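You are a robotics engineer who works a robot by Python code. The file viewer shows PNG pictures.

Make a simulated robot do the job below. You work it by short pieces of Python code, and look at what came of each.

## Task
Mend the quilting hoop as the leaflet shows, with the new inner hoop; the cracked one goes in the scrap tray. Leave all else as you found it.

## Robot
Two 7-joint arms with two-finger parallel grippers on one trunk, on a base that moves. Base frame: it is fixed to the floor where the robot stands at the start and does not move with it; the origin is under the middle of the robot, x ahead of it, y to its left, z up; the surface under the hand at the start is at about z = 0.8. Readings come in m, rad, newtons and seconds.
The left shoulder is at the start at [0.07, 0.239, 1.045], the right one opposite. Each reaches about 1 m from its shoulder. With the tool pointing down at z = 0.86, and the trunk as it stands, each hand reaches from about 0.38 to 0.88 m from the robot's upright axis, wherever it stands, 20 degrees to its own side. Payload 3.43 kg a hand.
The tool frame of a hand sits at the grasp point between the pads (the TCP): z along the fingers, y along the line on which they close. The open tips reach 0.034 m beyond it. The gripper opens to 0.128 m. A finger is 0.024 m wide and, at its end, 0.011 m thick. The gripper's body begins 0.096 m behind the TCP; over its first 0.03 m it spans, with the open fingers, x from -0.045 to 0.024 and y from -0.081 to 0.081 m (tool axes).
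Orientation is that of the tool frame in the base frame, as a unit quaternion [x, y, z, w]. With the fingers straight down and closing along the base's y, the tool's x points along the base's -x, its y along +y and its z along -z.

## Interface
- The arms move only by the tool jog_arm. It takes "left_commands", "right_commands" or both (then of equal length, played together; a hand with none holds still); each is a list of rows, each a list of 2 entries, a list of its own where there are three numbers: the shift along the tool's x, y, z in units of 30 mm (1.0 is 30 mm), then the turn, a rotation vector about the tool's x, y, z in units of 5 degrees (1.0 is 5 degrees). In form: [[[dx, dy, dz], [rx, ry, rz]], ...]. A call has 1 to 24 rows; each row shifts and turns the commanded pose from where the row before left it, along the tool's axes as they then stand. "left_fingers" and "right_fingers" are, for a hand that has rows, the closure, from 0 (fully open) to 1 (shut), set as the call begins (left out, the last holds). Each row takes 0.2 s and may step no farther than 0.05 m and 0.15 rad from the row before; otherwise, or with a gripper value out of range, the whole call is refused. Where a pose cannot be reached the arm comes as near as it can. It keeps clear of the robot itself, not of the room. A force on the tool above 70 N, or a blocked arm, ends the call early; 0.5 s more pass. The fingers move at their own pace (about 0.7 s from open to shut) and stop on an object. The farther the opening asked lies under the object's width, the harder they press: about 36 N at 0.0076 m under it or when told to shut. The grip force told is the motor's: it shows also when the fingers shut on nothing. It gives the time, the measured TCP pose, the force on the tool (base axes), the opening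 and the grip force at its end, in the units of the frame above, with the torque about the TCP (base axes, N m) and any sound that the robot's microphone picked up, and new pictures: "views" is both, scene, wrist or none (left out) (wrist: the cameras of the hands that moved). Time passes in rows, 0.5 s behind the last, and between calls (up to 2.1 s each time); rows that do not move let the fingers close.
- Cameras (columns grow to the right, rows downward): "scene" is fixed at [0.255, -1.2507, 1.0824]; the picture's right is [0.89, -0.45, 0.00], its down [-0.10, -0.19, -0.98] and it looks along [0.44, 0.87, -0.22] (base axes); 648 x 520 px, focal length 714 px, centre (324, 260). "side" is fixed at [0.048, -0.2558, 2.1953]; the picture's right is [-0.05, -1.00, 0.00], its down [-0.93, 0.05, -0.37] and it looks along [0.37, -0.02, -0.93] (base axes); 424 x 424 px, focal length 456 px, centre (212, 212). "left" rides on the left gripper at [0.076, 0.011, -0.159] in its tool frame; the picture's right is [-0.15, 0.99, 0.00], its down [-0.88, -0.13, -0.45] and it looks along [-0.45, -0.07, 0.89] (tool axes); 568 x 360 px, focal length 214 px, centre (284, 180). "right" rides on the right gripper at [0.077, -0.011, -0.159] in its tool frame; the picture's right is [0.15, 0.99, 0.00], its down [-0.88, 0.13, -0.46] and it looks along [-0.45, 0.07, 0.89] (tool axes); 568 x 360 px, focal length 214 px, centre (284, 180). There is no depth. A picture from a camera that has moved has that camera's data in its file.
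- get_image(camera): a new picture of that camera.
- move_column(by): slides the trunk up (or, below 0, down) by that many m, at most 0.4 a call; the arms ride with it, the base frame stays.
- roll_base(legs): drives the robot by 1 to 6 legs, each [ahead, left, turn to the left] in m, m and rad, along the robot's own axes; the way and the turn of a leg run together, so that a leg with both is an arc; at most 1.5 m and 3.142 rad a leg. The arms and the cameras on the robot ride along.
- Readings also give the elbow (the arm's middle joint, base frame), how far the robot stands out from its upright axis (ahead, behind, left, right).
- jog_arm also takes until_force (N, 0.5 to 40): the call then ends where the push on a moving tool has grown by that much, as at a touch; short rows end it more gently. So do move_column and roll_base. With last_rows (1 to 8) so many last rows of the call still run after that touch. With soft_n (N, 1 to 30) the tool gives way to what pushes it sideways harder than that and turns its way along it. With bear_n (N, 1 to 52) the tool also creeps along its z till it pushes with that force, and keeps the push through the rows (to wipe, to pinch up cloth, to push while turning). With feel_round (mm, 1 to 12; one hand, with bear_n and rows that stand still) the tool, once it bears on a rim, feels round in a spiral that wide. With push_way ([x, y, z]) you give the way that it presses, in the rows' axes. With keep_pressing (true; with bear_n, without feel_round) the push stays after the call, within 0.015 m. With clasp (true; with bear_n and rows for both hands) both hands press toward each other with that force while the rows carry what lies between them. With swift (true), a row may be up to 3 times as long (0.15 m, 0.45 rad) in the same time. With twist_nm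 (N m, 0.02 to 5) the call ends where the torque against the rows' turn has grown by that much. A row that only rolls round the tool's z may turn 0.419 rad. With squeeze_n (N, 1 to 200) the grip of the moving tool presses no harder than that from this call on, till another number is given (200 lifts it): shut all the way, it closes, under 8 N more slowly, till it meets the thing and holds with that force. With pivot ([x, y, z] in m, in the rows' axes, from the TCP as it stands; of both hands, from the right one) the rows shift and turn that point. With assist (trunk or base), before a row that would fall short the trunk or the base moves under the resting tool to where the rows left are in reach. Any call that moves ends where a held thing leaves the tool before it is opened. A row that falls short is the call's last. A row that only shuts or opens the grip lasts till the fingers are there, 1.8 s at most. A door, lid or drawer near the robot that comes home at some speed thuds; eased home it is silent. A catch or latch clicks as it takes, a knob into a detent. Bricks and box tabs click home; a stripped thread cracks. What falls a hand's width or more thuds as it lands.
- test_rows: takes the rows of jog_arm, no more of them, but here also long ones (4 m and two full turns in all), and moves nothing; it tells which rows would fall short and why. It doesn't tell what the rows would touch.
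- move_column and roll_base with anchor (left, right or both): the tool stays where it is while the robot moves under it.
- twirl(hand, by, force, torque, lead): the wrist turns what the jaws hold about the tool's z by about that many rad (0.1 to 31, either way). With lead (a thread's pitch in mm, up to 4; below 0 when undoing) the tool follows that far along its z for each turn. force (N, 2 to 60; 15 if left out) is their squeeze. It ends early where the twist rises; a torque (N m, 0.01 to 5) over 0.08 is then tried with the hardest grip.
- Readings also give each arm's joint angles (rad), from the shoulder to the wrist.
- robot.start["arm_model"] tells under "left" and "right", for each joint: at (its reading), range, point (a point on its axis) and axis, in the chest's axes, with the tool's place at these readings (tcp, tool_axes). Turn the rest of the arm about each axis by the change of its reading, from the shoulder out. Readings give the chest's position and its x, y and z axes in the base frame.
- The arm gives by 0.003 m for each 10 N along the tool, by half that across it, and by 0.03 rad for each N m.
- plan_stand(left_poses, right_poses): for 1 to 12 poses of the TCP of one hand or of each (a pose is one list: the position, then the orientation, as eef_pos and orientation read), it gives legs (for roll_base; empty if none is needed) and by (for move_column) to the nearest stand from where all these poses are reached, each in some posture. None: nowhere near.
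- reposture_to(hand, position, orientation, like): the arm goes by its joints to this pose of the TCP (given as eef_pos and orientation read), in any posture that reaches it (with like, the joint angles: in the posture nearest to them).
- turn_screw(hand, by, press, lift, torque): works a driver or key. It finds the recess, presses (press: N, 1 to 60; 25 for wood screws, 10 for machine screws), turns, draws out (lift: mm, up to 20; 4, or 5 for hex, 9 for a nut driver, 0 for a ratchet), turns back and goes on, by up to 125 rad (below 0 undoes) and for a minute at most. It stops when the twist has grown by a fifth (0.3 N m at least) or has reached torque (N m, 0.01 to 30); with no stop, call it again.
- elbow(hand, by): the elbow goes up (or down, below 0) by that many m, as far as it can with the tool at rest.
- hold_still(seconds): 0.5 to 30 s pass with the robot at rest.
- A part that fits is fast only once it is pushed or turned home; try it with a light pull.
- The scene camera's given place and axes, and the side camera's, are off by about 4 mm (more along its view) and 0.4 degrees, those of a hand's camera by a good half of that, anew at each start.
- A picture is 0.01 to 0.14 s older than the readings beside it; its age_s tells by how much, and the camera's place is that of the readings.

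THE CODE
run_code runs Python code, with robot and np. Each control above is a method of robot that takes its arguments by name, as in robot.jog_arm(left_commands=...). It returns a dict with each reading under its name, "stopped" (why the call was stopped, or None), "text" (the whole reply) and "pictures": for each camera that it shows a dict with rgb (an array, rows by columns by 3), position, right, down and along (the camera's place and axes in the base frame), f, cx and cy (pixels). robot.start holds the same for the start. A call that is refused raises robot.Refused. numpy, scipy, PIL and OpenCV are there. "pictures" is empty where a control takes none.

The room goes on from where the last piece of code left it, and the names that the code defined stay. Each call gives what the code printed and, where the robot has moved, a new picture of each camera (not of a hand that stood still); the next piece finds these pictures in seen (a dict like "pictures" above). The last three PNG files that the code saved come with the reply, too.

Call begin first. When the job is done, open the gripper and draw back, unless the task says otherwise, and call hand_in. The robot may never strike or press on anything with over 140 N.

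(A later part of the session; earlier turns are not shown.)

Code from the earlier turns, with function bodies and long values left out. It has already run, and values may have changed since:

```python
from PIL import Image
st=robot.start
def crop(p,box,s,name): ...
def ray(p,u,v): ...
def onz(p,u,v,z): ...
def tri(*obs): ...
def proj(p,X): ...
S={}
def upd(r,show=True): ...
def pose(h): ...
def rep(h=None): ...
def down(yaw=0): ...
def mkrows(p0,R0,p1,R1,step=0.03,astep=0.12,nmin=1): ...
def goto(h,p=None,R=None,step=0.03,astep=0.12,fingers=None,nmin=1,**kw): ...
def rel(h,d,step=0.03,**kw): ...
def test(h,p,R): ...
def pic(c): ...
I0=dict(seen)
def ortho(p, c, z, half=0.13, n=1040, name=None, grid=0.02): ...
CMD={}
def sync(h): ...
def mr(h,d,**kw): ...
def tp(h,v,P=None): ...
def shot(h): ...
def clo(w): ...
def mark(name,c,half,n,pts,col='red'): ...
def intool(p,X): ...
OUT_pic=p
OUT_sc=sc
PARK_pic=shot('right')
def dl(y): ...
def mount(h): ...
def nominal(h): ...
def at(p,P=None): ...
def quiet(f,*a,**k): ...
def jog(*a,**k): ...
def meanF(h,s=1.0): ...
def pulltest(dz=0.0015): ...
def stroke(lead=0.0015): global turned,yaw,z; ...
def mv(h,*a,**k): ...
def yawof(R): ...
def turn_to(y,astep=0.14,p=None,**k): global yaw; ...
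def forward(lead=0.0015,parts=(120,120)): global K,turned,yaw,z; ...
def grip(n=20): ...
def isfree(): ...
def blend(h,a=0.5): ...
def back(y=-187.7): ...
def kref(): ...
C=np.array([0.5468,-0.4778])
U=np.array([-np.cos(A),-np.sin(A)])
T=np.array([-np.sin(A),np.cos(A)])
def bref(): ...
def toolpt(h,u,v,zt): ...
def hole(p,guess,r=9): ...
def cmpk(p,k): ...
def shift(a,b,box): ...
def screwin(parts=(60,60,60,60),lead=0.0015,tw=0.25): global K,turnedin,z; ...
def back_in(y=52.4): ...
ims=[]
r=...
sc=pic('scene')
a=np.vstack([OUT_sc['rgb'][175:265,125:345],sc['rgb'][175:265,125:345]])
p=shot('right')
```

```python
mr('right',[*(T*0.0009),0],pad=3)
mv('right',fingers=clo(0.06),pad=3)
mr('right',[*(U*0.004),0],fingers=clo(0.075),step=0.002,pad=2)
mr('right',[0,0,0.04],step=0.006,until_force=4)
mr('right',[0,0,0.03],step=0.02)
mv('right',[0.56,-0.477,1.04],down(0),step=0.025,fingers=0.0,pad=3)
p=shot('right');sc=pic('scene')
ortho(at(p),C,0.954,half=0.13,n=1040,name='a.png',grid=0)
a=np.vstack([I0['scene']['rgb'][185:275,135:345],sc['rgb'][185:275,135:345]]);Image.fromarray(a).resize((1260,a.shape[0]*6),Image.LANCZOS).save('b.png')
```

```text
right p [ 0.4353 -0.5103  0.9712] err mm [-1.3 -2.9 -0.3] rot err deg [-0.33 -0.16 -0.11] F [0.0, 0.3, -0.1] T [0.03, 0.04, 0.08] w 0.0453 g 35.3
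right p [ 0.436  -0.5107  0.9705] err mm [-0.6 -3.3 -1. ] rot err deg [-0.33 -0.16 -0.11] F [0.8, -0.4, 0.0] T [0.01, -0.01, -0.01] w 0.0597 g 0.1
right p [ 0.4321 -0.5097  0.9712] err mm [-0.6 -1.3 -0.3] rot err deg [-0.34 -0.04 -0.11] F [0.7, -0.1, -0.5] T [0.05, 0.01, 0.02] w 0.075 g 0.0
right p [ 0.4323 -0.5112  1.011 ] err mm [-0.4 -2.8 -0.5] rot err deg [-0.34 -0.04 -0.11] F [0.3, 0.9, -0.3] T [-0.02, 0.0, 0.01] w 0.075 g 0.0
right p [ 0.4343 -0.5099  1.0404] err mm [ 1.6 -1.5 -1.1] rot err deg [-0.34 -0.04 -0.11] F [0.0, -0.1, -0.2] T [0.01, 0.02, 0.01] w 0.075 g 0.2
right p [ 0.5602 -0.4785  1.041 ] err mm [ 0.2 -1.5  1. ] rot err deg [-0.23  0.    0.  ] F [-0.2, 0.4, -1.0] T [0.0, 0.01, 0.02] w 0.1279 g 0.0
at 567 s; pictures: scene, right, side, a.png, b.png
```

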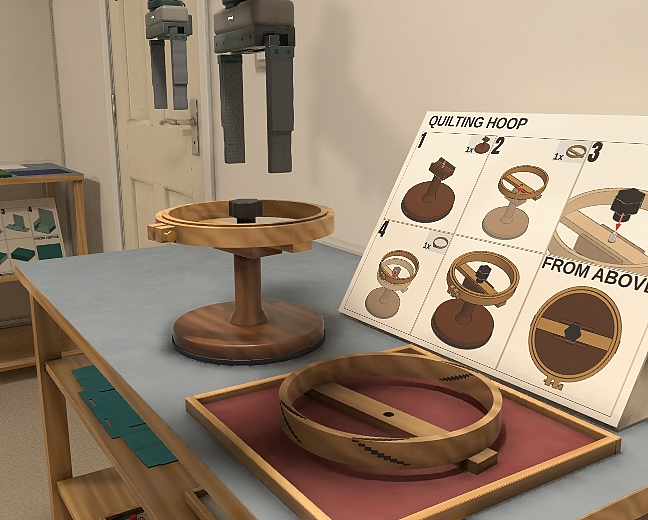

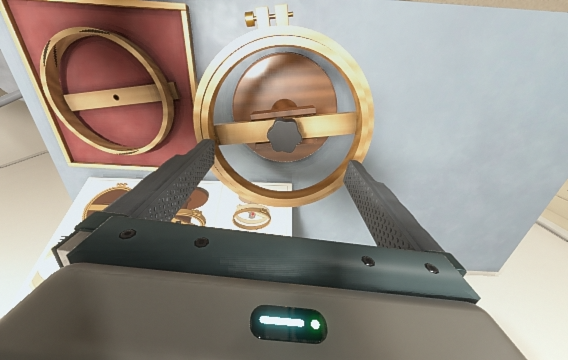

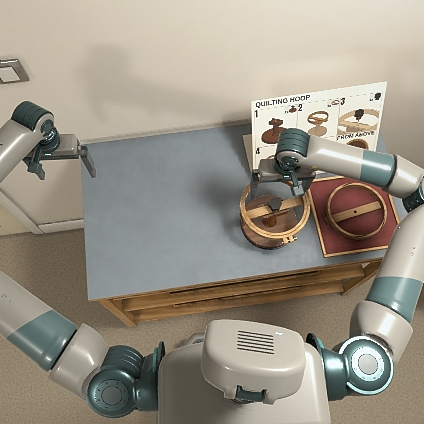

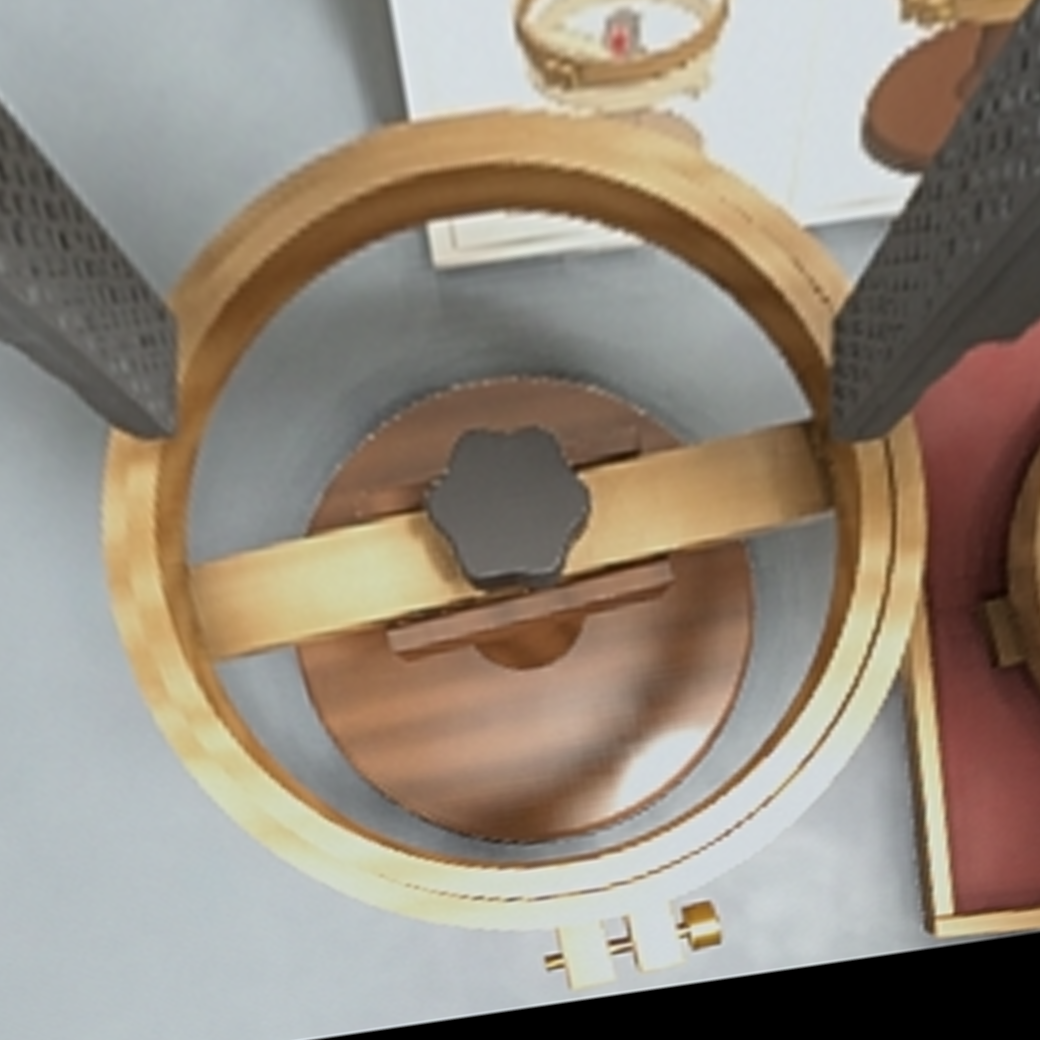

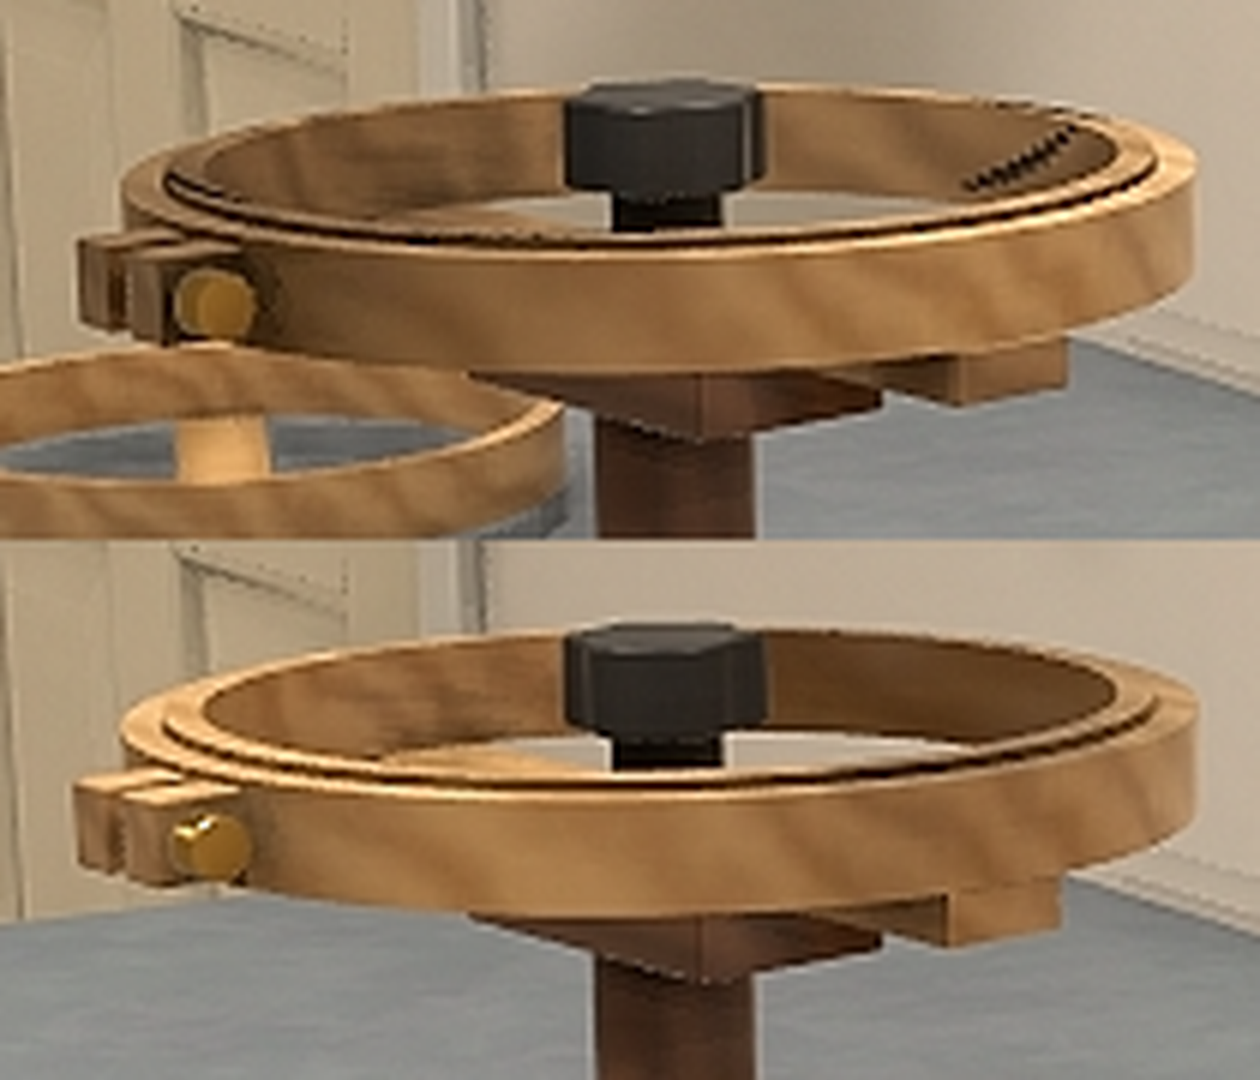

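```python
mr('right',[0,0,0.08],step=0.025)
mv('right',[0.42,-0.62,1.20],down(0),step=0.025,pad=1)
upd(robot.hold_still(seconds=4));rep()
sc2=pic('scene')
print('hoop',shift(sc['rgb'],sc2['rgb'],(145,220,335,256)))
print('stand vs start',shift(st['pictures']['scene']['rgb'],sc2['rgb'],(170,320,280,368)))
print('tray vs start',shift(st['pictures']['scene']['rgb'],sc2['rgb'],(560,420,630,470)))
print('leaflet vs start',shift(st['pictures']['scene']['rgb'],sc2['rgb'],(420,110,640,300)))
```

```text
right p [ 0.5608 -0.4773  1.1192] err mm [ 0.8 -0.3 -0.8] rot err deg [-0.34 -0.11  0.11] F [0.2, -0.2, -0.3] T [0.0, 0.04, -0.03] w 0.1279 g 0.0
right p [ 0.4194 -0.6227  1.1989] err mm [-0.6 -2.7 -1.1] rot err deg [-0.23 -0.11  0.11] F [1.3, 0.1, -0.5] T [-0.02, 0.03, 0.01] w 0.1279 g 0.1
left p [0.6211 0.1011 1.0977] z [-0.002  0.    -1.   ] y [ 0.002  1.    -0.   ] F [0.0, -0.2, 0.0] T [-0.03, -0.01, -0.01] w 0.1282 g 0.0 
   q [2.07, 0.953, -2.089, 1.602, 1.85, -1.464, 0.56] elb [0.3164, 0.2529, 1.3612]
right p [ 0.419  -0.6229  1.199 ] z [ 0.002 -0.004 -1.   ] y [ 0.     1.    -0.004] F [0.7, -0.3, -0.7] T [-0.01, 0.03, 0.01] w 0.1279 g 0.0 
   q [1.859, 1.063, -1.299, 2.25, -1.122, 1.878, -1.866] elb [0.2932, -0.9194, 1.3226]
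hoop [-0.   -0.04  0.76]
stand vs start [2.45 0.72 0.74]
tray vs start [ 0.09 -0.02  1.  ]
leaflet vs start [-0.01  0.    1.  ]
at 575 s; pictures: scene, right, side
```

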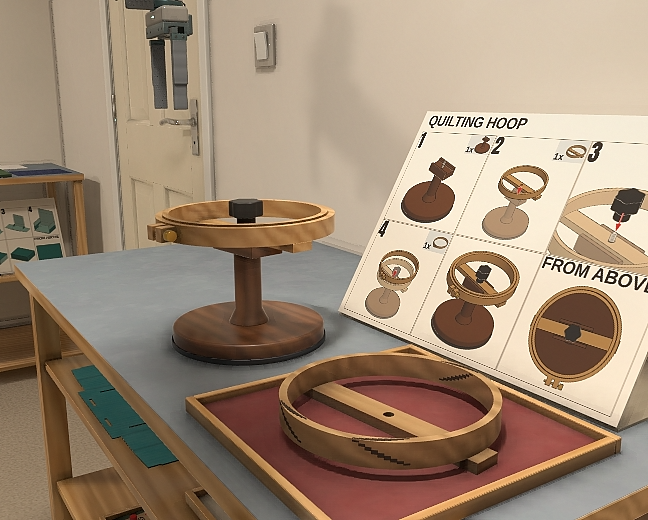

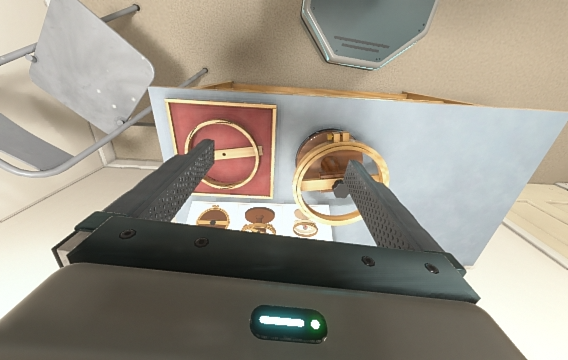

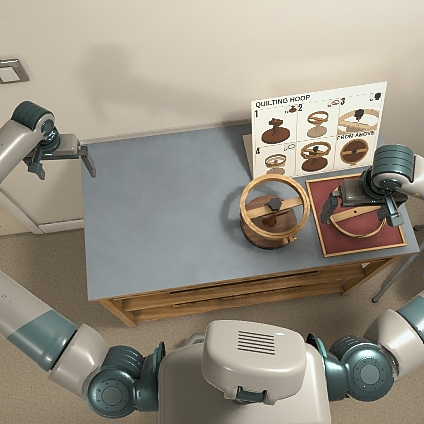

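Request:
hand_in()

```text
Handed in.
```

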